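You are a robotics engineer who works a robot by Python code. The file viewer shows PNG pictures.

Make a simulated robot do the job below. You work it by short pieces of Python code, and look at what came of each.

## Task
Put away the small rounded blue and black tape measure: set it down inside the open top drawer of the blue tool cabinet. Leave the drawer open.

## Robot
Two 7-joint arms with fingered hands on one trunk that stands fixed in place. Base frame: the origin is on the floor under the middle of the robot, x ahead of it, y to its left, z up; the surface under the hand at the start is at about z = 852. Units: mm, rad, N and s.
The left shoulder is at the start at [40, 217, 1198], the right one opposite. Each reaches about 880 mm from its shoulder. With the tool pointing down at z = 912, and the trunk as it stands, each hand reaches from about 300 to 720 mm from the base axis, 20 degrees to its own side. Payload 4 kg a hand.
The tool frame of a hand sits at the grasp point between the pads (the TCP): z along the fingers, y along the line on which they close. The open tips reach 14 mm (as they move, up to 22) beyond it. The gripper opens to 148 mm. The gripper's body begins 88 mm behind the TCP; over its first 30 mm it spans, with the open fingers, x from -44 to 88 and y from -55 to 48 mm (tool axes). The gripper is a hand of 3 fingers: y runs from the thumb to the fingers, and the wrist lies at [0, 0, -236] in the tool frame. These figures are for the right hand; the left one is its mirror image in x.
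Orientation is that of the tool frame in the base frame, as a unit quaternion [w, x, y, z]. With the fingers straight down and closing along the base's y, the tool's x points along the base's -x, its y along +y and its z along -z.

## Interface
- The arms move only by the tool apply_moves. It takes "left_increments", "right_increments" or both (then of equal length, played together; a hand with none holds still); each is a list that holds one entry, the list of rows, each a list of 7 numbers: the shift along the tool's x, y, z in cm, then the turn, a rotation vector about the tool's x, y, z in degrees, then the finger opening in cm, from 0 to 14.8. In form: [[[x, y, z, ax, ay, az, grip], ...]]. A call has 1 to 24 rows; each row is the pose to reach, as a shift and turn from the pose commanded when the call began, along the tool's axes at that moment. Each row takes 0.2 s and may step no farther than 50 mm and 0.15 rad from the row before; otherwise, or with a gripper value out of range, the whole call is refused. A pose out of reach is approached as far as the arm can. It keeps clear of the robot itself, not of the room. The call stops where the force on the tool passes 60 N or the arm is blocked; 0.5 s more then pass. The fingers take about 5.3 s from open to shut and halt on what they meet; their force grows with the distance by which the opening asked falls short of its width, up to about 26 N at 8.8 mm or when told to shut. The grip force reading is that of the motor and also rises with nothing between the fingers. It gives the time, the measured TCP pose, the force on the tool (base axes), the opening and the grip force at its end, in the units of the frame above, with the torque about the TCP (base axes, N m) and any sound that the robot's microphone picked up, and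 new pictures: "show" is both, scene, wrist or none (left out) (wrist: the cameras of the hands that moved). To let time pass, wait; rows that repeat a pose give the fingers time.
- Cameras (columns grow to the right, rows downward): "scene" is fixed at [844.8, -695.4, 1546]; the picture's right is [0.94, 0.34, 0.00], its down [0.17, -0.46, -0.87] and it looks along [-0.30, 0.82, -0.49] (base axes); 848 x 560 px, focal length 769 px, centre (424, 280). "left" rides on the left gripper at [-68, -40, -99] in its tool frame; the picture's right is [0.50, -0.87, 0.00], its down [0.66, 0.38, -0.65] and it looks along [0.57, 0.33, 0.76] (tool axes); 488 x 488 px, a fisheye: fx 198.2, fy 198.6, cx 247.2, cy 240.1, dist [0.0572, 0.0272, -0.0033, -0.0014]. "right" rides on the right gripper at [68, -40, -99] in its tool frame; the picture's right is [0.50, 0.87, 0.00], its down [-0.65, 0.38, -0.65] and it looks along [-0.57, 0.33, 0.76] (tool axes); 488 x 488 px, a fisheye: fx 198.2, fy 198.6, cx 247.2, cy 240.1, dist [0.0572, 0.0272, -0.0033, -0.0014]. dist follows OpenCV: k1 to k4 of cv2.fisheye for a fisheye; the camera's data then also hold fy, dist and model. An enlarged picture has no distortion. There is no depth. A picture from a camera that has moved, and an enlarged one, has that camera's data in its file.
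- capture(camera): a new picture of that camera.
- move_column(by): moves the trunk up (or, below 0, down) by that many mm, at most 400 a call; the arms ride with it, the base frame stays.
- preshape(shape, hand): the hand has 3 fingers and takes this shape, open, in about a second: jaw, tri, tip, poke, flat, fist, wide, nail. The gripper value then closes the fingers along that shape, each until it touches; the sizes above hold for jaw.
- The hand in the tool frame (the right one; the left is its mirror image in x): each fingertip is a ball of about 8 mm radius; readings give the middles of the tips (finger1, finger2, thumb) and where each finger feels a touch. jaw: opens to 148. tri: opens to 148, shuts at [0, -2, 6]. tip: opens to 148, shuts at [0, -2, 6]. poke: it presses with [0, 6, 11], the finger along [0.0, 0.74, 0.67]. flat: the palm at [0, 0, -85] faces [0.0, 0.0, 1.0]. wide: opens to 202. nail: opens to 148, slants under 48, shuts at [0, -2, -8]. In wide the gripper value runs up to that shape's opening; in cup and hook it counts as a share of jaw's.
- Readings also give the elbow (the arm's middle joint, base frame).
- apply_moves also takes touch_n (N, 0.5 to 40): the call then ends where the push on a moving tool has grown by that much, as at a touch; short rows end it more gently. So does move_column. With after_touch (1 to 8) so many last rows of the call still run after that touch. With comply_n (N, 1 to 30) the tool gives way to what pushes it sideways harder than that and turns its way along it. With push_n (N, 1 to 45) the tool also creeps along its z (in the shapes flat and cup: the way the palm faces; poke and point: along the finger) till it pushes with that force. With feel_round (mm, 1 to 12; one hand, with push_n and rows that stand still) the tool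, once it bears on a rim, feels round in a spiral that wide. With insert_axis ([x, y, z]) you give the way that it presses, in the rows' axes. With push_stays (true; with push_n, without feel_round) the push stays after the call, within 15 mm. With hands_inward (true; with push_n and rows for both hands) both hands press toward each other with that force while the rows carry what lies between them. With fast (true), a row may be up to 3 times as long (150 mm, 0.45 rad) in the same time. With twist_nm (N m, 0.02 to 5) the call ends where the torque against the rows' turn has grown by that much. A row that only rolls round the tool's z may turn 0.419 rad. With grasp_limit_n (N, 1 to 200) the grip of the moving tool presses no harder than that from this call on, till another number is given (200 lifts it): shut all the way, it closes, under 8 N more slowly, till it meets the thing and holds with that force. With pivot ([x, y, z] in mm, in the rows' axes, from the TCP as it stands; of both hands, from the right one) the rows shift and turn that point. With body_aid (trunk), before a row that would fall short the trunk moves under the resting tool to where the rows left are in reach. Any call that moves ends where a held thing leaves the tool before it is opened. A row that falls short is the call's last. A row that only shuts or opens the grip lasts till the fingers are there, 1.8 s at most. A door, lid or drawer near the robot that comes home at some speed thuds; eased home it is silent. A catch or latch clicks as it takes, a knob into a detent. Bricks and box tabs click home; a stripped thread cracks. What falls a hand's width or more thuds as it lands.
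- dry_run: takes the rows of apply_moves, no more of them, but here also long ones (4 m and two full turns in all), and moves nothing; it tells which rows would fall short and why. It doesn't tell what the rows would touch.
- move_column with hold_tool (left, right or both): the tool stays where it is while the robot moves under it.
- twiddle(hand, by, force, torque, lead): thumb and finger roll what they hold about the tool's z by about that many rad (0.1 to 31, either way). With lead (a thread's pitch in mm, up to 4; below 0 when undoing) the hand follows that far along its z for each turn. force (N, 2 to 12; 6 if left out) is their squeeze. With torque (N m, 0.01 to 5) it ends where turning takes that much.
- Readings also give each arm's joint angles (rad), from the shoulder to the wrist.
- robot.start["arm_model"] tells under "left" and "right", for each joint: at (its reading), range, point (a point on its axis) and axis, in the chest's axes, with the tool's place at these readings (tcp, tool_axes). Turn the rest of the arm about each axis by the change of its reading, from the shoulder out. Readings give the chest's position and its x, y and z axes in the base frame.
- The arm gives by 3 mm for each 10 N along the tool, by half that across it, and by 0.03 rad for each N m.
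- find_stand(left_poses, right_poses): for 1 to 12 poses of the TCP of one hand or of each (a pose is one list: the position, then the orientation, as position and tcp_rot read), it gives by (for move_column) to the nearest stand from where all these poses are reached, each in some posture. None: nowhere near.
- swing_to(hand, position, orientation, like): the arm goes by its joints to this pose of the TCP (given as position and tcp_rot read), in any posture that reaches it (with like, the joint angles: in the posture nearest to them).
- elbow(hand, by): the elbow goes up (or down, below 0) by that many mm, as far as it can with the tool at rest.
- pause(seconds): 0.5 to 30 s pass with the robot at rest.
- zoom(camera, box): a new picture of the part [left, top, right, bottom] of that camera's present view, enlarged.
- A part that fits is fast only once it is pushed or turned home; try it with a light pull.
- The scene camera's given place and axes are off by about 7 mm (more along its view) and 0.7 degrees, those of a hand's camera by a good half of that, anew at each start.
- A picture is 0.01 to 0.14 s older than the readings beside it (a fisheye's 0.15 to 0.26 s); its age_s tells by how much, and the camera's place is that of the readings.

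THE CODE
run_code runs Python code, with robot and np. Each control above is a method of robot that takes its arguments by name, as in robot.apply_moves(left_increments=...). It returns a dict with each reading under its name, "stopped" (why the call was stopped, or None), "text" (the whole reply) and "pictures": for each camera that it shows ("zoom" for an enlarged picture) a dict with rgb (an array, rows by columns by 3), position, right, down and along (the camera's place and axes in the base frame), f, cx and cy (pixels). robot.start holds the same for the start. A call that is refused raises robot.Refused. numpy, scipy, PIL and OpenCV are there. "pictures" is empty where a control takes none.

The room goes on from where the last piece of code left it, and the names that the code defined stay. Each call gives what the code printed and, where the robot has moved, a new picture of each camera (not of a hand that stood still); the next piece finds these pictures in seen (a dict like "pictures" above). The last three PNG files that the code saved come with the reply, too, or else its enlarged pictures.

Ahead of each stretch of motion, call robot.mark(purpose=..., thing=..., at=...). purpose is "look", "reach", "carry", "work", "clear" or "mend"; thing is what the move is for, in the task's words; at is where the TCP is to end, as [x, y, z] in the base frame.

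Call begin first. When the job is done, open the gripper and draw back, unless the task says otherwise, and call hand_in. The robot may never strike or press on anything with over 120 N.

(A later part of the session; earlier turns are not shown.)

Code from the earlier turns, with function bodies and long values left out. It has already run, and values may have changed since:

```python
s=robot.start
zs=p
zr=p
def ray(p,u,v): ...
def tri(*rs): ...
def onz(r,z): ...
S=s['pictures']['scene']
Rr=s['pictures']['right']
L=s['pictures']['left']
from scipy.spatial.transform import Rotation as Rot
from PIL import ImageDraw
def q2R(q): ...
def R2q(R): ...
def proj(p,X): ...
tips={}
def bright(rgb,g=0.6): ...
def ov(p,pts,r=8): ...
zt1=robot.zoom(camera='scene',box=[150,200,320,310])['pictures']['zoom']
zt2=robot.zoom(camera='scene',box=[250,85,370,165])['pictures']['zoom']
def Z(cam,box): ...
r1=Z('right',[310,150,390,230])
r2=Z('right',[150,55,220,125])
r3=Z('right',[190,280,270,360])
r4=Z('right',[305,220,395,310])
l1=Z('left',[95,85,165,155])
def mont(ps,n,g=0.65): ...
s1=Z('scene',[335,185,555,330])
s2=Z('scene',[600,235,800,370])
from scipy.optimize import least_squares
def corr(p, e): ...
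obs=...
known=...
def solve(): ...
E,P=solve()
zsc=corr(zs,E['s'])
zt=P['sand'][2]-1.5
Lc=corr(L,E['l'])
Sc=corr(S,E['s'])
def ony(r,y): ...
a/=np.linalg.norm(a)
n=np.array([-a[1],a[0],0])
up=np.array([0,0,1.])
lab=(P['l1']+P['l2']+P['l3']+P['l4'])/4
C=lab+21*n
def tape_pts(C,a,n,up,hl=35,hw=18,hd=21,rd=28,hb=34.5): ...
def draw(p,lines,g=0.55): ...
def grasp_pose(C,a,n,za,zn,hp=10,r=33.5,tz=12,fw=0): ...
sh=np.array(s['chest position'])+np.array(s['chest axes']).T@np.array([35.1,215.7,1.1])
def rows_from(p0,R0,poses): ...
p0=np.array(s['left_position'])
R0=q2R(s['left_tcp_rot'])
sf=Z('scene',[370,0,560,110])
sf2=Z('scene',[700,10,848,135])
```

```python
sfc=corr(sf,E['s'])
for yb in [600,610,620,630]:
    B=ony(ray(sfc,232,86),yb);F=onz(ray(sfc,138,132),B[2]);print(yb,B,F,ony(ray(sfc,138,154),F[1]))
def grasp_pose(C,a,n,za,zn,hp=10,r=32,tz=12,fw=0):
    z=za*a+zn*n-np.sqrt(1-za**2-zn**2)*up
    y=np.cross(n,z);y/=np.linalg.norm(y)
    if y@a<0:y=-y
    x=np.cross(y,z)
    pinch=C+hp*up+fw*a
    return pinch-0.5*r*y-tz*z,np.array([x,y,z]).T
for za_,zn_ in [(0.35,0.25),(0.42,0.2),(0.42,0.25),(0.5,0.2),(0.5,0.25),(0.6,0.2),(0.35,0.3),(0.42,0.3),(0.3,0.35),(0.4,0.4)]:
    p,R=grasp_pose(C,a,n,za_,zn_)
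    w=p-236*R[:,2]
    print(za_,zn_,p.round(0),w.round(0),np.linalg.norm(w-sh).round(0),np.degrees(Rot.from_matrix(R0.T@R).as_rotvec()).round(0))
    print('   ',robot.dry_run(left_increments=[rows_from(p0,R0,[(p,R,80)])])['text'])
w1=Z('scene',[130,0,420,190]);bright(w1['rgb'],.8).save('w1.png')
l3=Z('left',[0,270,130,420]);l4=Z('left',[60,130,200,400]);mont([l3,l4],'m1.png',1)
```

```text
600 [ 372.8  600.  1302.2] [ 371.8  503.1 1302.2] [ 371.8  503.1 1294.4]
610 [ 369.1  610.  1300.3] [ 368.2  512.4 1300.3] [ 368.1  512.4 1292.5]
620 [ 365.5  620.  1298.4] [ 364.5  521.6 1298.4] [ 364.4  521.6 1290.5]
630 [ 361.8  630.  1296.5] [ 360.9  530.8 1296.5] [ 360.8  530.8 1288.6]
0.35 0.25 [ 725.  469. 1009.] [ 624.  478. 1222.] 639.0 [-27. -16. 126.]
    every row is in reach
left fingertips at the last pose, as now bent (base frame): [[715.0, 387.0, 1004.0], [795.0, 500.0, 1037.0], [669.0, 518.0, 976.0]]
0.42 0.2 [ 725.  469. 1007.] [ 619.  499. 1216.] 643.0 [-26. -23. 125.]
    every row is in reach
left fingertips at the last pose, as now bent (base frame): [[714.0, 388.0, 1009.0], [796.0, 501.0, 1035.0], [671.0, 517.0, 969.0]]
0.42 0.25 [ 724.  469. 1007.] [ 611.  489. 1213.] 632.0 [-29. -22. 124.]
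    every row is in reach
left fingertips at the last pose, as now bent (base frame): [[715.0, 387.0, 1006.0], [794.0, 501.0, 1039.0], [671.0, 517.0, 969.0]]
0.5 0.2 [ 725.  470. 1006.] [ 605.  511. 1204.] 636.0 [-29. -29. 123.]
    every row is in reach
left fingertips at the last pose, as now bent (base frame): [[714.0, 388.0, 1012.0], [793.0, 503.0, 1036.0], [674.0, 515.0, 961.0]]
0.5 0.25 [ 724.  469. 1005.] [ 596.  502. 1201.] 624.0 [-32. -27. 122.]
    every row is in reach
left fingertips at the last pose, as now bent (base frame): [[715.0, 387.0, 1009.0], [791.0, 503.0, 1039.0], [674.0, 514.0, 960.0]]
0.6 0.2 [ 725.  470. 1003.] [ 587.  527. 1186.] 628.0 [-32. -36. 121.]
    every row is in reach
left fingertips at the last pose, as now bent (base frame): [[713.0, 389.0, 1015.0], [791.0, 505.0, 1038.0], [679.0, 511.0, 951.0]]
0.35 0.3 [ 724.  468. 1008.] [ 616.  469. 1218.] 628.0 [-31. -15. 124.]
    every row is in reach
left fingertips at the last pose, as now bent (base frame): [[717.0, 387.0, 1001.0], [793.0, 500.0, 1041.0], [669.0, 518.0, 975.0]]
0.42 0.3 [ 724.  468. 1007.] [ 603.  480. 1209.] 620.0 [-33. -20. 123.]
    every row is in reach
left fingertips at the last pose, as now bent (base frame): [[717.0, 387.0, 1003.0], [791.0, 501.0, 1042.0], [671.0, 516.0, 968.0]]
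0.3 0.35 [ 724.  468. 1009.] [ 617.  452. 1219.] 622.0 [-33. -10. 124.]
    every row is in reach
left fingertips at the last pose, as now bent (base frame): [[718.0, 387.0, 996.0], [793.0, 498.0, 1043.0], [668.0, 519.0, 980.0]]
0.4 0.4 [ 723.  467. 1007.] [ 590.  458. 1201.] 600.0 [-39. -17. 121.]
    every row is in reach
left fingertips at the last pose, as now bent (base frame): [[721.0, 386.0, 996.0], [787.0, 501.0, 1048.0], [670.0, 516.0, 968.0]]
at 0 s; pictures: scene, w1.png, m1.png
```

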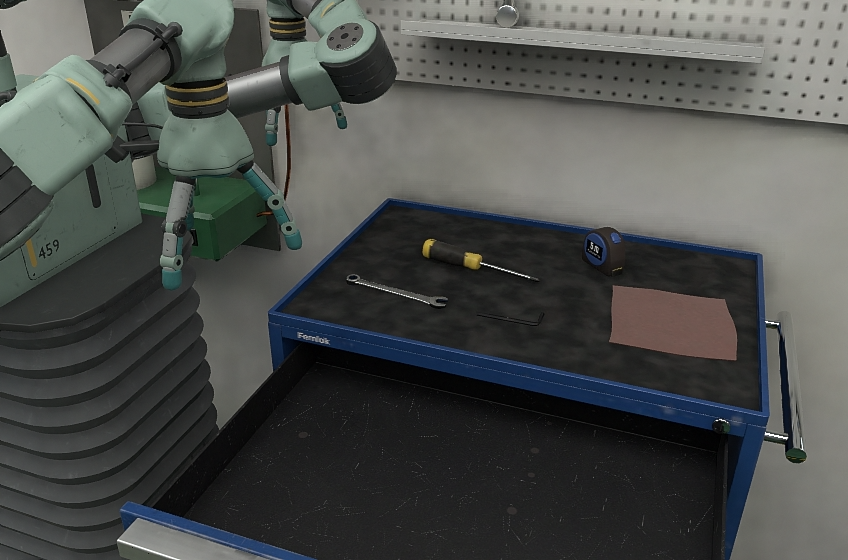

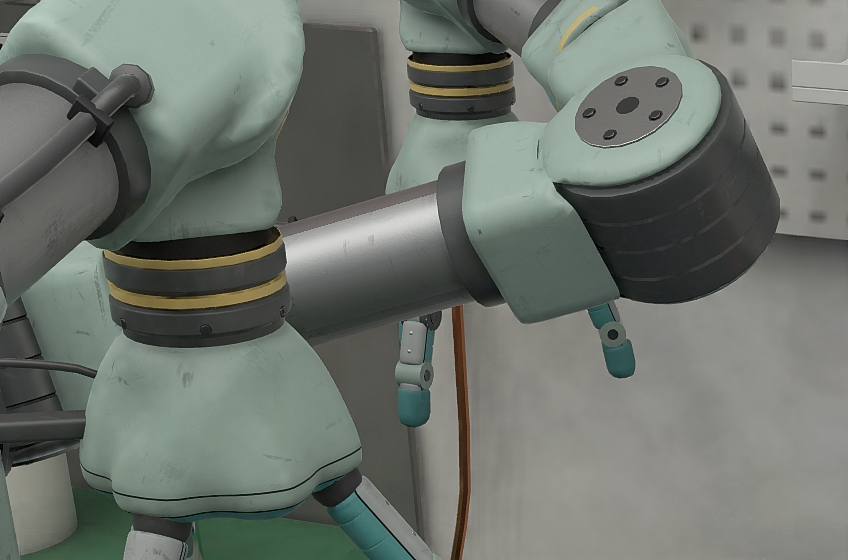

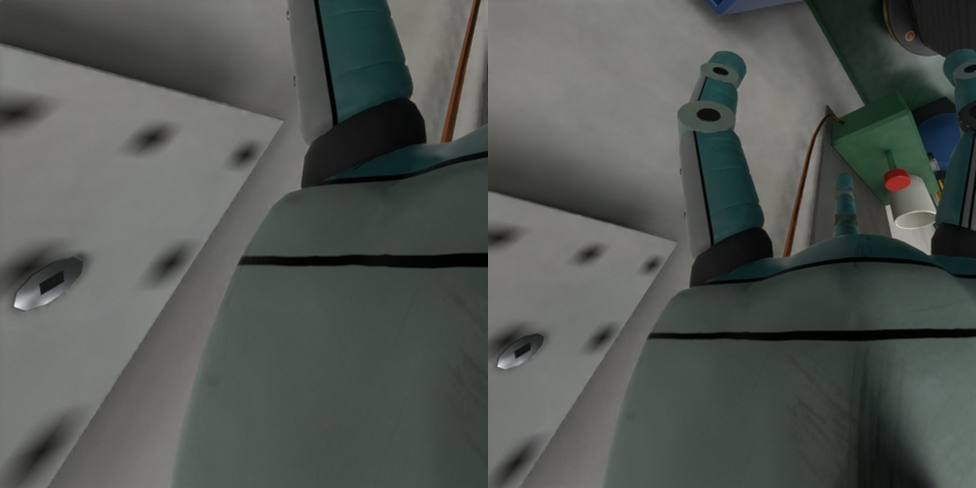

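```python
o,d=ray(corr(l3,E['l']),282,121)
t=(1208.5-0.276*(o[1]-540)-o[2])/(d[2]+0.276*d[1]);print('pegboard corner',o+t*d, d)
o,d=ray(corr(l3,E['l']),2,45)
t=(1208.5-0.276*(o[1]-540)-o[2])/(d[2]+0.276*d[1]);print('pegboard edge',o+t*d, d)
for y in [590,610,630]:
    print(y,[ony(ray(corr(l3,E['l']),*uv),y) for uv in [(246,155),(152,137),(12,113),(170,264),(42,445)]],[ony(ray(sfc,*uv),y) for uv in [(362,348),(423,354),(485,360),(364,284),(366,217)]])
am=s['arm_model']['left'];cp=np.array(s['chest position']);cA=np.array(s['chest axes']).T
def fk(q):
    pts=np.array(am['point']+[am['tcp']],float);ax=np.array(am['axis'],float);T=np.array(am['tool_axes']).T
    for i in range(7):
        Ri=Rot.from_rotvec(ax[i]/np.linalg.norm(ax[i])*(q[i]-am['at'][i])).as_matrix()
        pts[i+1:]=(pts[i+1:]-pts[i])@Ri.T+pts[i];ax[i+1:]=ax[i+1:]@Ri.T;T=Ri@T
    return pts@cA.T+cp,ax@cA.T,cA@T
def ik(q,p,R):
    q=np.array(q,float)
    for k in range(100):
        pts,ax,T=fk(q);e=np.r_[(p-pts[7])/300,Rot.from_matrix(R@T.T).as_rotvec()]
        if np.linalg.norm(e)<1e-4:break
        J=np.array([np.r_[np.cross(ax[i],pts[7]-pts[i])/300,ax[i]] for i in range(7)]).T
        q+=0.5*J.T@np.linalg.solve(J@J.T+1e-4*np.eye(6),e)
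    return q
pg,Rg=grasp_pose(C,a,n,0.47,0.22,hp=12,tz=13)
pre=pg+np.array([-30,-90,50.])
def bez(Ps,t):
    Ps=[np.array(x,float) for x in Ps]
    while len(Ps)>1: Ps=[Ps[i]*(1-t)+Ps[i+1]*t for i in range(len(Ps)-1)]
    return Ps[0]
def ease(N,k=3):
    v=np.array([min(1,(i+0.7)/k,(N-i-0.3)/k) for i in range(N)]);return np.cumsum(v)/v.sum()
def slerp(Ra,Rb,t): return Ra@Rot.from_rotvec(t*Rot.from_matrix(Ra.T@Rb).as_rotvec()).as_matrix()
poses=[(bez([p0,[330,375,1115],[530,365,1085],pre],t),slerp(R0,Rg,t),148-(148-132)*t) for t in ease(20)]
q=np.array(s['left_joint angles'])
for p,R,g in poses+[(pg,Rg,60)]:
    q=ik(q,p,R);pts,_,_=fk(q);print(p.round(0),'wrist',pts[5].round(0),'elbow',pts[3].round(0),q.round(2))
rows=rows_from(p0,R0,poses)
dr=robot.dry_run(left_increments=[rows+rows_from(p0,R0,[(pg,Rg,80),(pg+[0,-80,50],Rg,50),(np.array([675,-20,1050]),Rg,50),(np.array([675,-20,900]),Rg,50)])]);print(dr)
```

```text
pegboard corner [ 224.06873149  505.66904001 1217.97534496] [-0.31996225  0.9240769  -0.20905991]
pegboard edge [ 261.29519565  509.74634604 1216.85000849] [ 0.11244811  0.968656   -0.2214971 ]
590 [array([ 199.3,  590. , 1212.1]), array([ 227.8,  590. , 1211.8]), array([ 256.2,  590. , 1212. ]), array([ 199.5,  590. , 1240.1]), array([ 200. ,  590. , 1267.3])] [array([ 431. ,  590. , 1208.8]), array([ 456.1,  590. , 1208.7]), array([ 481.2,  590. , 1208.7]), array([ 431.3,  590. , 1233.6]), array([ 431.5,  590. , 1259.2])]
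610 [array([ 193. ,  610. , 1209.2]), array([ 224.9,  610. , 1208.8]), array([ 256.8,  610. , 1209.1]), array([ 193.2,  610. , 1240.6]), array([ 193.7,  610. , 1271.1])] [array([ 424.6,  610. , 1203.5]), array([ 450. ,  610. , 1203.4]), array([ 475.5,  610. , 1203.4]), array([ 424.8,  610. , 1228.7]), array([ 425.1,  610. , 1254.7])]
630 [array([ 186.6,  630. , 1206.2]), array([ 222. ,  630. , 1205.9]), array([ 257.4,  630. , 1206.1]), array([ 186.8,  630. , 1241.2]), array([ 187.4,  630. , 1274.9])] [array([ 418.1,  630. , 1198.2]), array([ 443.9,  630. , 1198.1]), array([ 469.9,  630. , 1198.1]), array([ 418.4,  630. , 1223.8]), array([ 418.6,  630. , 1250.1])]
[ 189.  463. 1135.] wrist [ 188.  461. 1371.] elbow [ 388.  280. 1296.] [1.81 0.1  1.03 2.27 0.25 2.24 1.38]
[ 204.  454. 1133.] wrist [ 199.  449. 1369.] elbow [ 391.  260. 1294.] [1.8  0.05 1.04 2.29 0.27 2.24 1.35]
[ 228.  442. 1130.] wrist [ 217.  431. 1365.] elbow [ 395.  230. 1290.] [ 1.79 -0.04  1.05  2.31  0.3   2.25  1.32]
[ 255.  430. 1126.] wrist [ 237.  414. 1360.] elbow [ 396.  198. 1284.] [ 1.77 -0.12  1.07  2.32  0.35  2.26  1.28]
[ 283.  419. 1122.] wrist [ 257.  399. 1355.] elbow [ 396.  171. 1276.] [ 1.75 -0.2   1.09  2.31  0.4   2.28  1.24]
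[ 312.  409. 1117.] wrist [ 277.  387. 1349.] elbow [ 394.  147. 1266.] [ 1.73 -0.27  1.12  2.3   0.46  2.3   1.21]
[ 341.  401. 1113.] wrist [ 297.  377. 1343.] elbow [ 391.  129. 1257.] [ 1.7  -0.32  1.13  2.27  0.52  2.32  1.17]
[ 371.  394. 1109.] wrist [ 318.  370. 1337.] elbow [ 389.  115. 1246.] [ 1.68 -0.36  1.15  2.23  0.59  2.33  1.13]
[ 402.  388. 1104.] wrist [ 340.  364. 1330.] elbow [ 388.  106. 1236.] [ 1.65 -0.38  1.16  2.18  0.67  2.35  1.1 ]
[ 432.  383. 1099.] wrist [ 361.  362. 1323.] elbow [ 387.  101. 1226.] [ 1.62 -0.4   1.17  2.12  0.75  2.36  1.06]
[ 463.  380. 1095.] wrist [ 384.  361. 1316.] elbow [ 388.  100. 1215.] [ 1.59 -0.4   1.17  2.06  0.83  2.37  1.02]
[ 494.  377. 1090.] wrist [ 407.  362. 1309.] elbow [ 389.  103. 1205.] [ 1.56 -0.39  1.17  1.98  0.92  2.37  0.99]
[ 524.  375. 1085.] wrist [ 430.  366. 1301.] elbow [ 391.  110. 1196.] [ 1.53 -0.37  1.17  1.9   1.01  2.37  0.95]
[ 555.  374. 1081.] wrist [ 455.  371. 1294.] elbow [ 394.  120. 1187.] [ 1.51 -0.34  1.16  1.8   1.11  2.37  0.92]
[ 585.  374. 1076.] wrist [ 479.  377. 1286.] elbow [ 397.  133. 1178.] [ 1.48 -0.31  1.15  1.69  1.21  2.35  0.9 ]
[ 615.  375. 1071.] wrist [ 505.  385. 1279.] elbow [ 400.  150. 1171.] [ 1.46 -0.26  1.13  1.57  1.32  2.33  0.89]
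[ 645.  376. 1067.] wrist [ 531.  395. 1272.] elbow [ 403.  170. 1166.] [ 1.45 -0.2   1.11  1.44  1.44  2.29  0.88]
[ 671.  378. 1063.] wrist [ 555.  404. 1266.] elbow [ 405.  191. 1165.] [ 1.45 -0.14  1.1   1.3   1.56  2.23  0.89]
[ 687.  379. 1060.] wrist [ 570.  410. 1262.] elbow [ 406.  205. 1167.] [ 1.45 -0.11  1.09  1.2   1.63  2.18  0.9 ]
[ 694.  379. 1059.] wrist [ 576.  413. 1260.] elbow [ 406.  212. 1168.] [ 1.45 -0.09  1.09  1.15  1.66  2.15  0.9 ]
[ 724.  469. 1009.] wrist [ 606.  503. 1210.] elbow [ 389.  331. 1177.] [1.48 0.24 1.14 0.58 1.93 1.75 1.19]
{'stopped': None, 'text': 'every row is in reach\nleft fingertips at the last pose, as now bent (base frame): [[666.0, -102.0, 903.0], [745.0, 13.0, 931.0], [624.0, 26.0, 857.0]]', 'every row is in reach': '', 'left fingertips at the last pose, as now bent (base frame)': [[666.0, -102.0, 903.0], [745.0, 13.0, 931.0], [624.0, 26.0, 857.0]], 'pictures': {}}
at 0 s; pictures: scene
```

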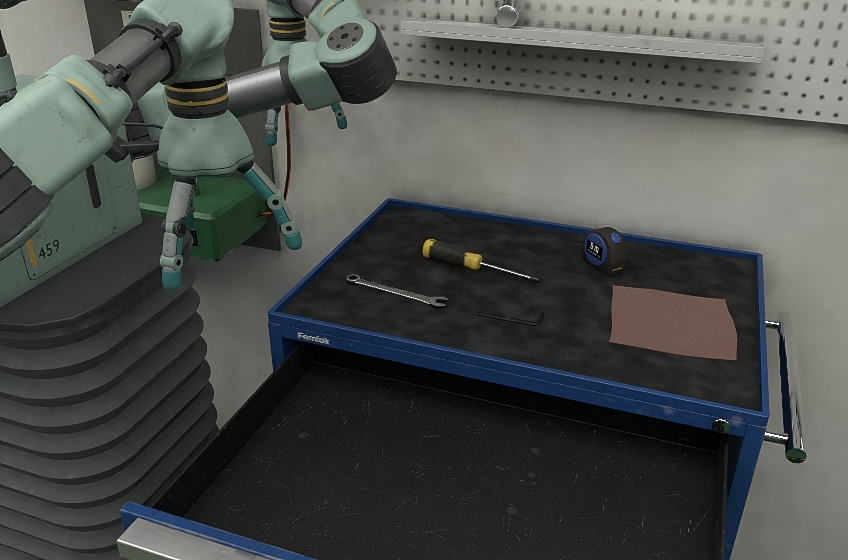

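```python
w1c=corr(w1,E['s'])
im=bright(w1['rgb'],.8);d=ImageDraw.Draw(im)
for h in ['right','left']:
    R=q2R(s[h+'_tcp_rot']);p=np.array(s[h+'_position'])
    for zz,r in [(-236,50),(-236,3),(-160,30),(-100,55)]:
        X=p+R[:,2]*zz;u,v=proj(w1c,X);rr=r*w1c['f']/((X-w1c['position'])@w1c['along'])
        d.ellipse([u-rr,v-rr,u+rr,v+rr],outline='red')
im.save('w1.png')
w2=Z('scene',[0,0,300,220]);bright(w2['rgb'],.8).save('w2.png')
B=ony(ray(sfc,232,86),570);F=onz(ray(sfc,138,132),B[2]);print(B,F,ony(ray(sfc,138,154),F[1]))
```

```text
[ 383.7  570.  1307.9] [ 382.8  475.4 1307.9] [ 382.7  475.4 1300.3]
at 0 s; pictures: w1.png, w2.png
```

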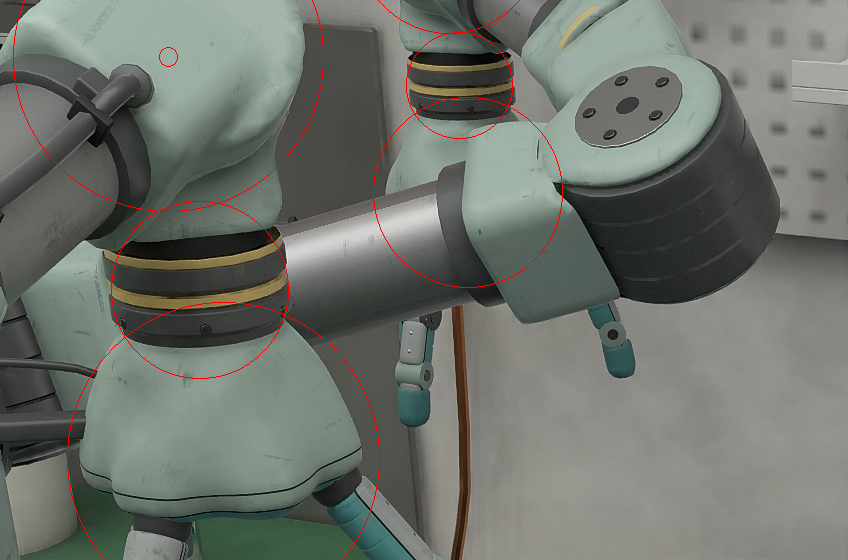

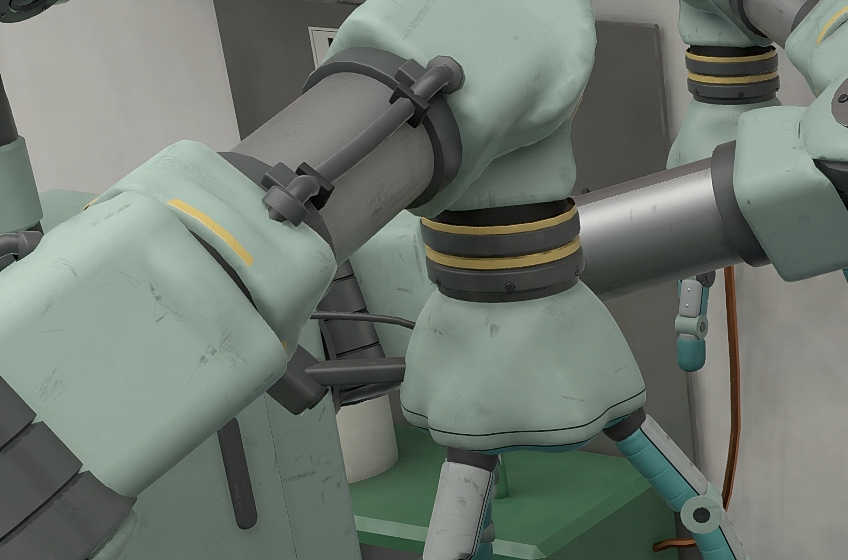

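```python
pg,Rg=grasp_pose(C,a,n,0.42,0.24,hp=11,tz=13)
pre=pg+np.array([-30,-100,45.])
poses=[(bez([p0,[320,360,1115],[530,345,1080],pre],t),slerp(R0,Rg,t),148-(148-132)*t) for t in ease(20)]
def shelf_d(w): return np.linalg.norm([max(0,383-w[0]),max(0,475-w[1]),max(0,1300-w[2],w[2]-1325)])
print([round(shelf_d(p-236*R[:,2])) for p,R,g in poses], pg, pg-236*Rg[:,2])
rows=rows_from(p0,R0,poses)
dr=robot.dry_run(left_increments=[rows+rows_from(p0,R0,[(pg,Rg,80)])]);print(dr['text'])
if 'every row is in reach' in dr['text']:
    robot.mark(purpose='reach',thing='tape measure',at=[float(x) for x in pg])
    r=robot.apply_moves(left_increments=[rows]);print(r['text'])
    cmd=(poses[-1][0],poses[-1][1])
```

```text
[201, 191, 178, 166, 155, 147, 141, 136, 134, 133, 134, 133, 131, 127, 121, 115, 107, 99, 95, 93] [ 724.03735426  469.10171571 1009.12946472] [ 612.03944867  491.22259144 1215.68002995]
every row is in reach
left fingertips at the last pose, as now bent (base frame): [[715.0, 387.0, 1009.0], [793.0, 501.0, 1040.0], [670.0, 517.0, 971.0]]
time: 5.4
left_position: [693.4, 369.9, 1056.4]
left_tcp_rot: [0.153, 0.869, 0.427, 0.198]
left_ft_force: [-0.5, 0.3, 0.3]
left_wrist_torque: [0.01, -0.01, 0.03]
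left_finger_gap: 129.0
left_finger_force: 0.1
left_shape: jaw
left_fingertips: [[-64.5, 37.2, 6.5], [64.1, 37.0, 6.4], [0.4, -73.2, 5.9]]
left_joint angles: [1.346, -0.061, 0.833, 1.199, 1.726, 2.323, 0.923]
left_elbow: [400.0, 217.7, 1135.1]
right_position: [378.9, -62.7, 1176.7]
right_tcp_rot: [0.0, 0.001, 1.0, -0.002]
right_ft_force: [-1.1, 0.0, 0.8]
right_wrist_torque: [-0.02, 0.06, -0.01]
right_finger_gap: 148.1
right_finger_force: 0.1
right_shape: jaw
right_fingertips: [[71.3, 41.3, 5.7], [-71.4, 41.6, 6.0], [0.5, -82.0, 5.8]]
right_joint angles: [1.957, 0.398, -1.314, 1.916, -1.913, 2.278, 2.37]
right_elbow: [357.7, -331.2, 1335.0]
left joints allow a turn about the tool's z of: [4.538, -2.094]
trunk travel left (down, up): [-368.0, 137.0]
chest position: [6.5, -0.2, 1195.7]
chest axes: [[1.0, 0.0, -0.005], [0.0, 1.0, -0.0003], [0.005, 0.0003, 1.0]]
at 5 s; pictures: scene, left
```

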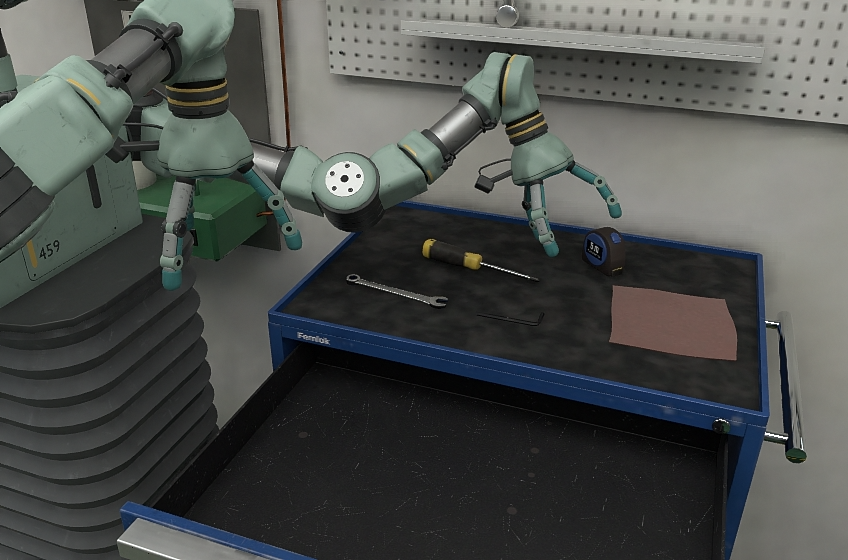

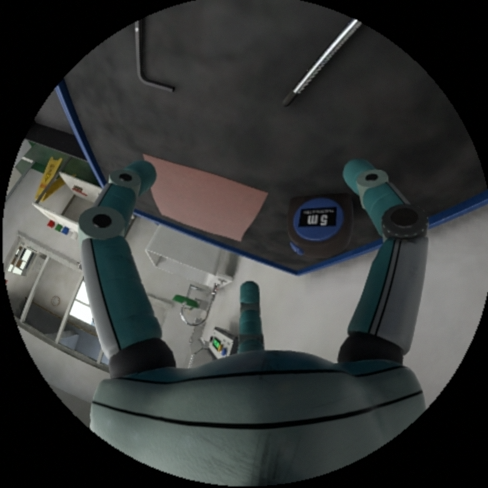

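```python
rA=r
lz=Z('left',[255,175,365,285]); lz2=Z('left',[130,60,310,240])
mont([lz,lz2],'m1.png',0.6)
R=q2R(r['left_tcp_rot']);tipsA=[np.array(r['left_position'])+R@np.array(t) for t in r['left_fingertips']]
zt3=Z('scene',[500,170,650,280]);ov(corr(zt3,E['s']),tipsA).save('t1.png')
zt4=Z('scene',[320,20,600,200]);zc4=corr(zt4,E['s']);ov(zc4,[np.array(r['left_position'])-236*R[:,2]],50).save('t2.png')
for k in ['l1','l2','l3','l4','sand','BRi']: print(k,proj(corr(lz,E['l']),P[k]).round(1))
print(proj(corr(lz2,E['l']),P['sdtip'])+[488,0])
print([proj(corr(zt3,E['s']),t).round(1) for t in tipsA])
print(cmd[0],np.degrees(Rot.from_matrix(R@cmd[1].T).as_rotvec()))
```

```text
l1 [326.8 232.1]
l2 [170.8 236.7]
l3 [184.7 164.5]
l4 [337.  153.3]
sand [ 52.2 101.9]
BRi [162.1 421.6]
[902.7936019  199.42806291]
[array([314.8, 413.7]), array([633.8, 220.6]), array([257. , 332.3])]
[ 694.03735426  369.10171571 1054.12946472] [-0.21547493 -0.00833716  0.02548879]
at 5 s; pictures: m1.png, t1.png, t2.png
```

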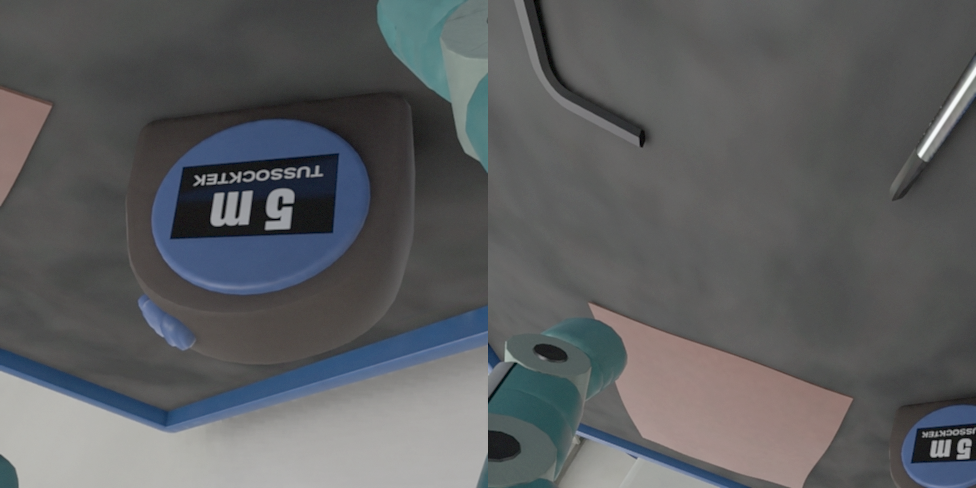

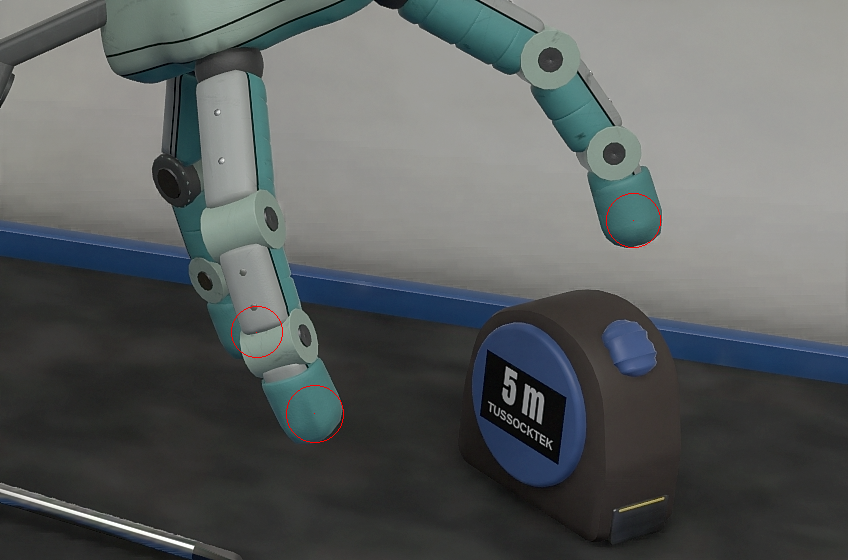

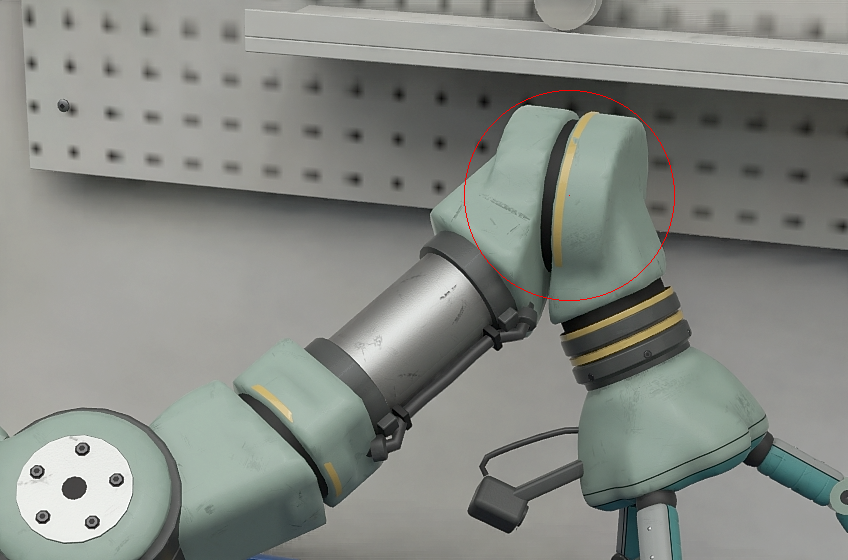

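```python
for k,uv in [('l1',(333,233)),('l2',(170,239)),('l3',(184,167)),('l4',(339,153)),('sand',(53,104)),('BRi',(166,426))]:
    obs[k].append(('l',lz,*uv))
obs['sdtip'].append(('l',lz2,894-488,200))
obs['sand2']=[('s',s2,48,443),('l',lz2,588-488,304)]
obs['screw']=[('s',zt4,64,105),('l',l3,49,283)]
obs['pegc']=[('s',zt4,30,168),('l',l3,282,121)]
known+= [('s',zt3,313,414,tipsA[0]),('s',zt3,633,221,tipsA[1])]
E,P=solve()
a=P['l2']+P['l3']-P['l1']-P['l4'];a[2]=0;a/=np.linalg.norm(a);n=np.array([-a[1],a[0],0])
lab=(P['l1']+P['l2']+P['l3']+P['l4'])/4
zsc=corr(zs,E['s'])
def onpl(r,X,nn):
    o,d=r;return o+d*((X-o)@nn)/(d@nn)
T=np.array([a,n,up])
for al in [33,35,37]:
    print(al,[(T@(onpl(ray(zsc,*uv),lab+al*a,a)-lab)).round(1) for uv in [(468,404),(535,387),(467,447),(534,428)]])
C=lab+20*n;print(a,lab,C)
draw(zsc,tape_pts(C,a,n,up,33,16,20,26,33)).save('o1.png');draw(corr(lz,E['l']),tape_pts(C,a,n,up,33,16,20,26,33)).save('o2.png')
```

```text
cost 13.76939264402236
s [ 2.8 -2.2 -3.1] [ 0.57 -0.02 -0.31]
r [-3.3 -1.4  4.9] [ 0.03  0.07 -0.37]
l [-0.7  0.1  1.5] [ 0.18 -0.13  0.52]
FLi [318.1 128.7 970.1] [0.6 1.  1.1]
FRi [979.9 127.7 970. ] [1.7 1.5 1.1]
BLi [319.  569.5 970.1] [0.9 1.1 1.1]
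BRi [980.7 568.5 970.2] [1.6 1.7 1.1]
ring [382.3 261.9 969.7] [0.8 1.6 1.4]
sdtip [657.8 361.4 965.6] [0.8 1.  1.1]
l1 [ 712.9  454.1 1006.3] [1.1 1.2 1.1]
l2 [ 741.7  428.1 1006.6] [1.1 1.1 1.1]
l3 [742.3 428.5 982.8] [1.1 1.1 1.1]
l4 [713.2 454.2 982.8] [1.1 1.2 1.1]
sand [767.3 394.2 961.3] [1.1 1.1 1.1]
dh [ 357.5 -270.5  928.2] [1.4 1.6 1.7]
df [ 333.7 -236.9  930.1] [1.3 1.5 1.6]
rail [331.7 122.2 932.7] [0.8 1.4 1.5]
sand2 [786.  228.  963.4] [1.2 1.1 1. ]
screw [ 225.5  577.1 1240.3] [1.3 3.3 1.1]
pegc [ 201.   577.4 1200.3] [3.1 7.6 2.2]
33 [array([ 33. ,  12.5, -24.1]), array([ 33. ,  34.9, -24.6]), array([ 33. ,  14.3, -37.1]), array([ 33. ,  36.7, -37.2])]
35 [array([ 35. ,  10.6, -22.7]), array([ 35. ,  33. , -23.2]), array([ 35. ,  12.3, -35.7]), array([ 35. ,  34.7, -35.7])]
37 [array([ 37. ,   8.7, -21.2]), array([ 37. ,  31. , -21.8]), array([ 37. ,  10.4, -34.2]), array([ 37. ,  32.7, -34.3])]
[ 0.74651591 -0.66536757  0.        ] [727.5042806  441.20656662 994.63300164] [740.81163198 456.13688475 994.63300164]
at 5 s; pictures: o1.png, o2.png
```

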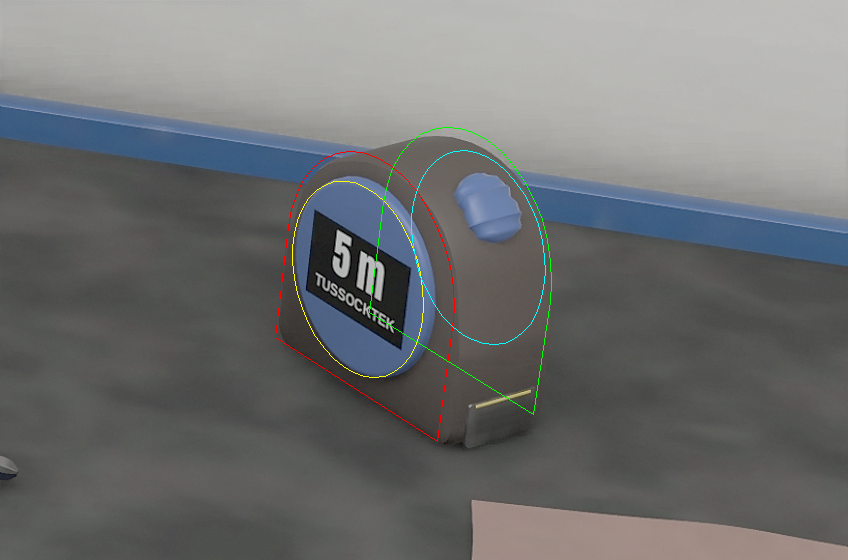

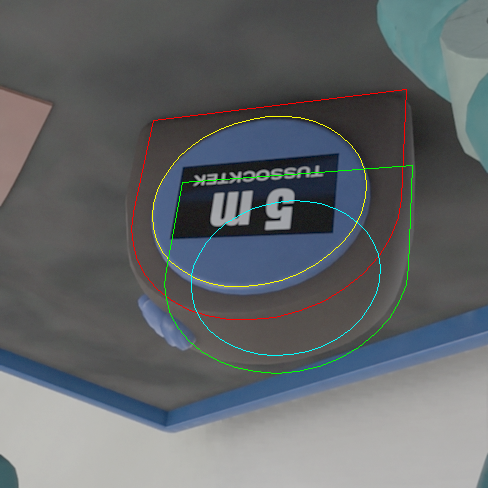

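```python
C=lab+21.5*n
pg,Rg=grasp_pose(C,a,n,0.42,0.24,hp=9,tz=8,fw=-1)
def tipsT(g):
    r=g/2+8;return [np.array([-.866*r,.5*r,8]),np.array([.866*r,.5*r,8]),np.array([0,-r,8])]
def sdf(X):
    u,v,w=T@(X-C)
    d2=np.hypot(u,w)-35 if w>0 else abs(u)-35
    d1=abs(v)-21.5
    return np.hypot(max(d1,0),max(d2,0))+min(max(d1,d2),0)
N=13
ts=ease(N,3)
poses=[(bez([cmd[0],pg+[-8,-45,42],pg+[-4,-3,30],pg],t),slerp(cmd[1],Rg,t),132-(132-72)*(i+1)/N) for i,t in enumerate(ts)]
ok=True
for p,R,g in poses:
    cl=[min(sdf(p+R@(t-[0,0,k]))-9 for k in (0,10,20,30)) for t in tipsT(g)]
    zc_=min((p+R@t)[2] for t in tipsT(g))-8-960
    w=p-236*R[:,2]
    print(p.round(0),round(g),np.round(cl),round(zc_),'shelf',round(shelf_d(w)-48),'reach',np.linalg.norm(w-sh).round())
    ok&=min(cl)>4 and zc_>4 and shelf_d(w)-48>12
rows=rows_from(*cmd,poses)
dr=robot.dry_run(left_increments=[rows]);print(dr['text'],ok)
if ok and 'every row is in reach' in dr['text']:
    robot.mark(purpose='reach',thing='tape measure',at=[float(x) for x in pg])
    r=robot.apply_moves(left_increments=[rows]);print(r['text'])
    cmd=(poses[-1][0],poses[-1][1])
    zt5=Z('scene',[530,190,680,290]);bright(zt5['rgb']).save('t1.png')
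```

```text
[ 696.  373. 1054.] 127 [130.  52.  63.] 48 shelf 41 reach 575.0
[ 699.  381. 1052.] 123 [118.  47.  54.] 47 shelf 34 reach 581.0
[ 704.  395. 1050.] 118 [102.  41.  41.] 46 shelf 25 reach 590.0
[ 709.  408. 1047.] 114 [85. 35. 29.] 44 shelf 16 reach 599.0
[ 713.  421. 1043.] 109 [70. 28. 20.] 41 shelf 11 reach 607.0
[ 717.  433. 1039.] 104 [55. 22. 14.] 38 shelf 10 reach 614.0
[ 719.  443. 1035.] 100 [43. 15. 13.] 35 shelf 11 reach 620.0
[ 721.  452. 1030.] 95 [32. 10. 14.] 31 shelf 16 reach 626.0
[ 723.  459. 1024.] 90 [24.  8. 16.] 26 shelf 22 reach 630.0
[ 724.  464. 1017.] 86 [17.  8. 16.] 20 shelf 28 reach 633.0
[ 726.  467. 1010.] 81 [12.  6. 15.] 14 shelf 35 reach 635.0
[ 726.  468. 1006.] 77 [ 9.  5. 13.] 11 shelf 40 reach 636.0
[ 727.  468. 1004.] 72 [ 6.  2. 11.] 10 shelf 42 reach 637.0
every row is in reach
left fingertips at the last pose, as now bent (base frame): [[717.0, 395.0, 1003.0], [790.0, 496.0, 1031.0], [679.0, 512.0, 969.0]] False
at 5 s; pictures: scene
```

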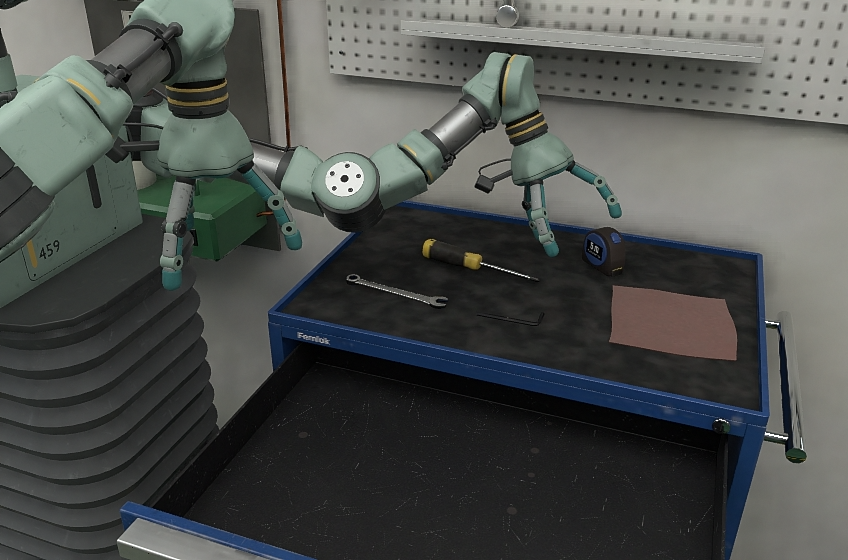

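```python
pg,Rg=grasp_pose(C+1.0*n,a,n,0.42,0.24,hp=10,tz=8,fw=-1)
N=12
ts=ease(N,3)
poses=[(bez([cmd[0],pg+[-8,-60,22],pg+[-2,-12,18],pg],t),slerp(cmd[1],Rg,t),132-(132-82)*(i+1)/N) for i,t in enumerate(ts)]
ok=True
for p,R,g in poses:
    cl=[min(sdf(p+R@(t-[0,0,k]))-9 for k in (0,10,20,30)) for t in tipsT(g)]
    zc_=min((p+R@t)[2] for t in tipsT(g))-8-960
    w=p-236*R[:,2]
    print(p.round(0),round(g),np.round(cl),round(zc_),'shelf',round(shelf_d(w)-48),'reach',np.linalg.norm(w-sh).round())
    ok&=min(cl)>4 and zc_>4 and shelf_d(w)-48>15
rows=rows_from(*cmd,poses)
dr=robot.dry_run(left_increments=[rows]);print(dr['text'],ok)
if ok and 'every row is in reach' in dr['text']:
    robot.mark(purpose='reach',thing='tape measure',at=[float(x) for x in pg])
    r=robot.apply_moves(left_increments=[rows]);print(r['text'])
    cmd=(poses[-1][0],poses[-1][1])
    zt5=Z('scene',[530,190,680,290]);bright(zt5['rgb']).save('t1.png')
```

```text
[ 696.  372. 1052.] 128 [130.  51.  63.] 46 shelf 43 reach 575.0
[ 700.  379. 1048.] 124 [119.  45.  55.] 42 shelf 38 reach 580.0
[ 706.  391. 1041.] 120 [103.  36.  42.] 37 shelf 32 reach 589.0
[ 711.  404. 1035.] 115 [86. 28. 29.] 32 shelf 27 reach 598.0
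[ 716.  417. 1030.] 111 [70. 20. 18.] 28 shelf 24 reach 607.0
[ 719.  430. 1026.] 107 [56. 12. 11.] 24 shelf 23 reach 615.0
[ 722.  441. 1022.] 103 [43.  6. 10.] 21 shelf 25 reach 621.0
[ 724.  451. 1018.] 99 [32.  5. 13.] 18 shelf 28 reach 627.0
[ 726.  459. 1013.] 94 [23.  8. 16.] 14 shelf 32 reach 632.0
[ 727.  465. 1009.] 90 [16. 10. 17.] 11 shelf 36 reach 635.0
[ 727.  468. 1006.] 86 [12. 10. 17.] 9 shelf 39 reach 637.0
[ 727.  469. 1005.] 82 [10.  8. 16.] 9 shelf 41 reach 637.0
every row is in reach
left fingertips at the last pose, as now bent (base frame): [[718.0, 395.0, 1004.0], [791.0, 497.0, 1032.0], [680.0, 513.0, 970.0]] True
time: 9.0
left_position: [727.1, 468.8, 1007.6]
left_tcp_rot: [0.156, 0.871, 0.423, 0.197]
left_ft_force: [0.2, 0.5, -0.3]
left_wrist_torque: [0.0, -0.01, -0.01]
left_finger_gap: 81.4
left_finger_force: 0.1
left_shape: jaw
left_fingertips: [[-42.0, 23.8, 5.8], [41.2, 24.7, 6.1], [-0.6, -49.3, 6.5]]
left_joint angles: [1.442, 0.239, 0.96, 0.607, 2.028, 1.806, 1.211]
left_elbow: [388.4, 326.0, 1166.6]
right_position: [379.0, -62.2, 1176.7]
right_tcp_rot: [0.0, 0.001, 1.0, -0.002]
right_ft_force: [0.1, 0.4, 0.1]
right_wrist_torque: [-0.01, 0.01, 0.0]
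right_finger_gap: 148.1
right_finger_force: 0.1
right_shape: jaw
right_fingertips: [[71.3, 41.3, 5.7], [-71.4, 41.6, 6.0], [0.5, -82.0, 5.8]]
right_joint angles: [1.957, 0.398, -1.314, 1.916, -1.913, 2.278, 2.37]
right_elbow: [357.7, -331.2, 1335.0]
left joints allow a turn about the tool's z of: [4.363, -1.745]
trunk travel left (down, up): [-368.0, 137.0]
chest position: [4.6, 1.6, 1197.6]
chest axes: [[1.0, 0.0, -0.0051], [0.0, 1.0, -0.0008], [0.0051, 0.0008, 1.0]]
at 9 s; pictures: scene, left, t1.png
```

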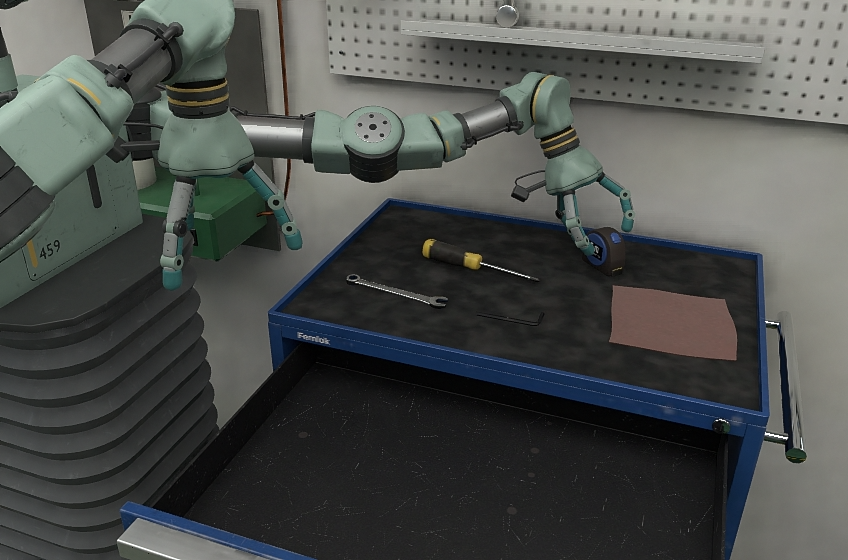

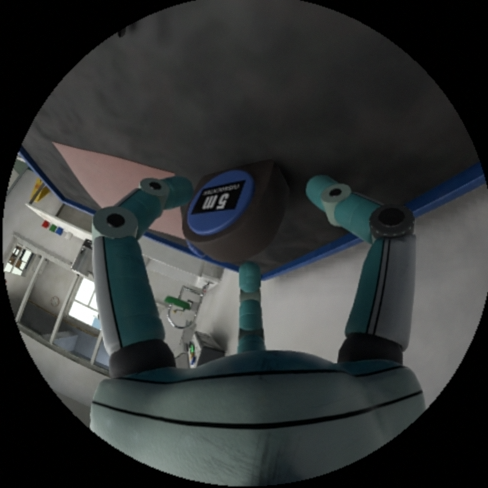

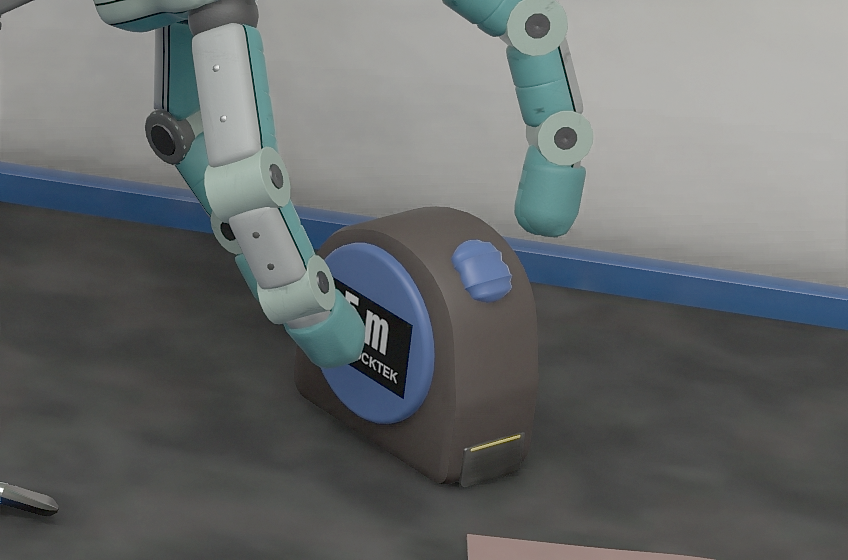

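```python
Rm=q2R(r['left_tcp_rot']);pm=np.array(r['left_position'])
def tipsT(g):
    r=g/2+8;return [np.array([-.866*r,.5*r,6]),np.array([.866*r,.5*r,6]),np.array([0,-r,6])]
tt=[T@(pm+Rm@t-C) for t in tipsT(52)];print(np.round(tt,1))
mid=(tt[0]+tt[1])/2
dlt=T.T@np.array([-43-tt[2][0],-mid[1],8-mid[2]]);print(dlt)
assert np.linalg.norm(dlt)<10
pg2=cmd[0]+dlt
poses=[(cmd[0]+dlt*t,Rg,g) for t,g in [(0.35,77),(0.75,71),(1,66),(1,0),(1,0),(1,0)]]
robot.mark(purpose='reach',thing='tape measure',at=[float(x) for x in pg2])
r=robot.apply_moves(left_increments=[rows_from(*cmd,poses)],grasp_limit_n=15);print(r['text'])
cmd=(pg2,Rg)
zt5=Z('scene',[530,190,680,290]);bright(zt5['rgb']).save('t1.png')
lg=Z('left',[160,140,330,310]);bright(lg['rgb']).save('t2.png')
```

```text
[[  2.4 -28.2   9. ]
 [ -4.   29.   21.4]
 [-46.7   0.1  -7.2]]
[ 2.51047478 -2.71180201 -7.17190985]
time: 11.9
left_position: [727.8, 465.1, 998.3]
left_tcp_rot: [0.154, 0.871, 0.423, 0.197]
left_ft_force: [-0.8, 0.4, 0.2]
left_mean force: [-0.41, 0.49, -0.03]
left_wrist_torque: [0.03, 0.06, -0.03]
left_finger_gap: 38.2
left_finger_force: 14.4
left_shape: jaw
left_fingertips: [[-22.0, 11.5, 4.7], [20.1, 11.2, 5.0], [0.0, -24.6, 4.7]]
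left_touch: [[-17.3, 11.8, 6.0], [15.5, 10.7, 3.6], [0.5, -20.9, 6.6]]
left_joint angles: [1.431, 0.237, 0.967, 0.595, 2.037, 1.78, 1.225]
left_elbow: [388.3, 327.4, 1164.6]
right_position: [379.1, -62.0, 1176.7]
right_tcp_rot: [0.0, 0.0, 1.0, -0.002]
right_ft_force: [0.5, -0.7, -1.1]
right_mean force: [-0.05, -0.17, 0.02]
right_wrist_torque: [0.02, -0.01, 0.02]
right_finger_gap: 148.1
right_finger_force: 0.1
right_shape: jaw
right_fingertips: [[71.3, 41.3, 5.7], [-71.4, 41.6, 6.0], [0.5, -82.0, 5.8]]
right_joint angles: [1.957, 0.398, -1.314, 1.916, -1.913, 2.278, 2.37]
right_elbow: [357.7, -331.2, 1335.0]
left joints allow a turn about the tool's z of: [4.363, -1.745]
trunk travel left (down, up): [-368.0, 137.0]
chest position: [4.7, 1.8, 1197.6]
chest axes: [[1.0, 0.0, -0.0052], [0.0, 1.0, -0.001], [0.0052, 0.001, 1.0]]
at 12 s; pictures: scene, left, t1.png, t2.png
```

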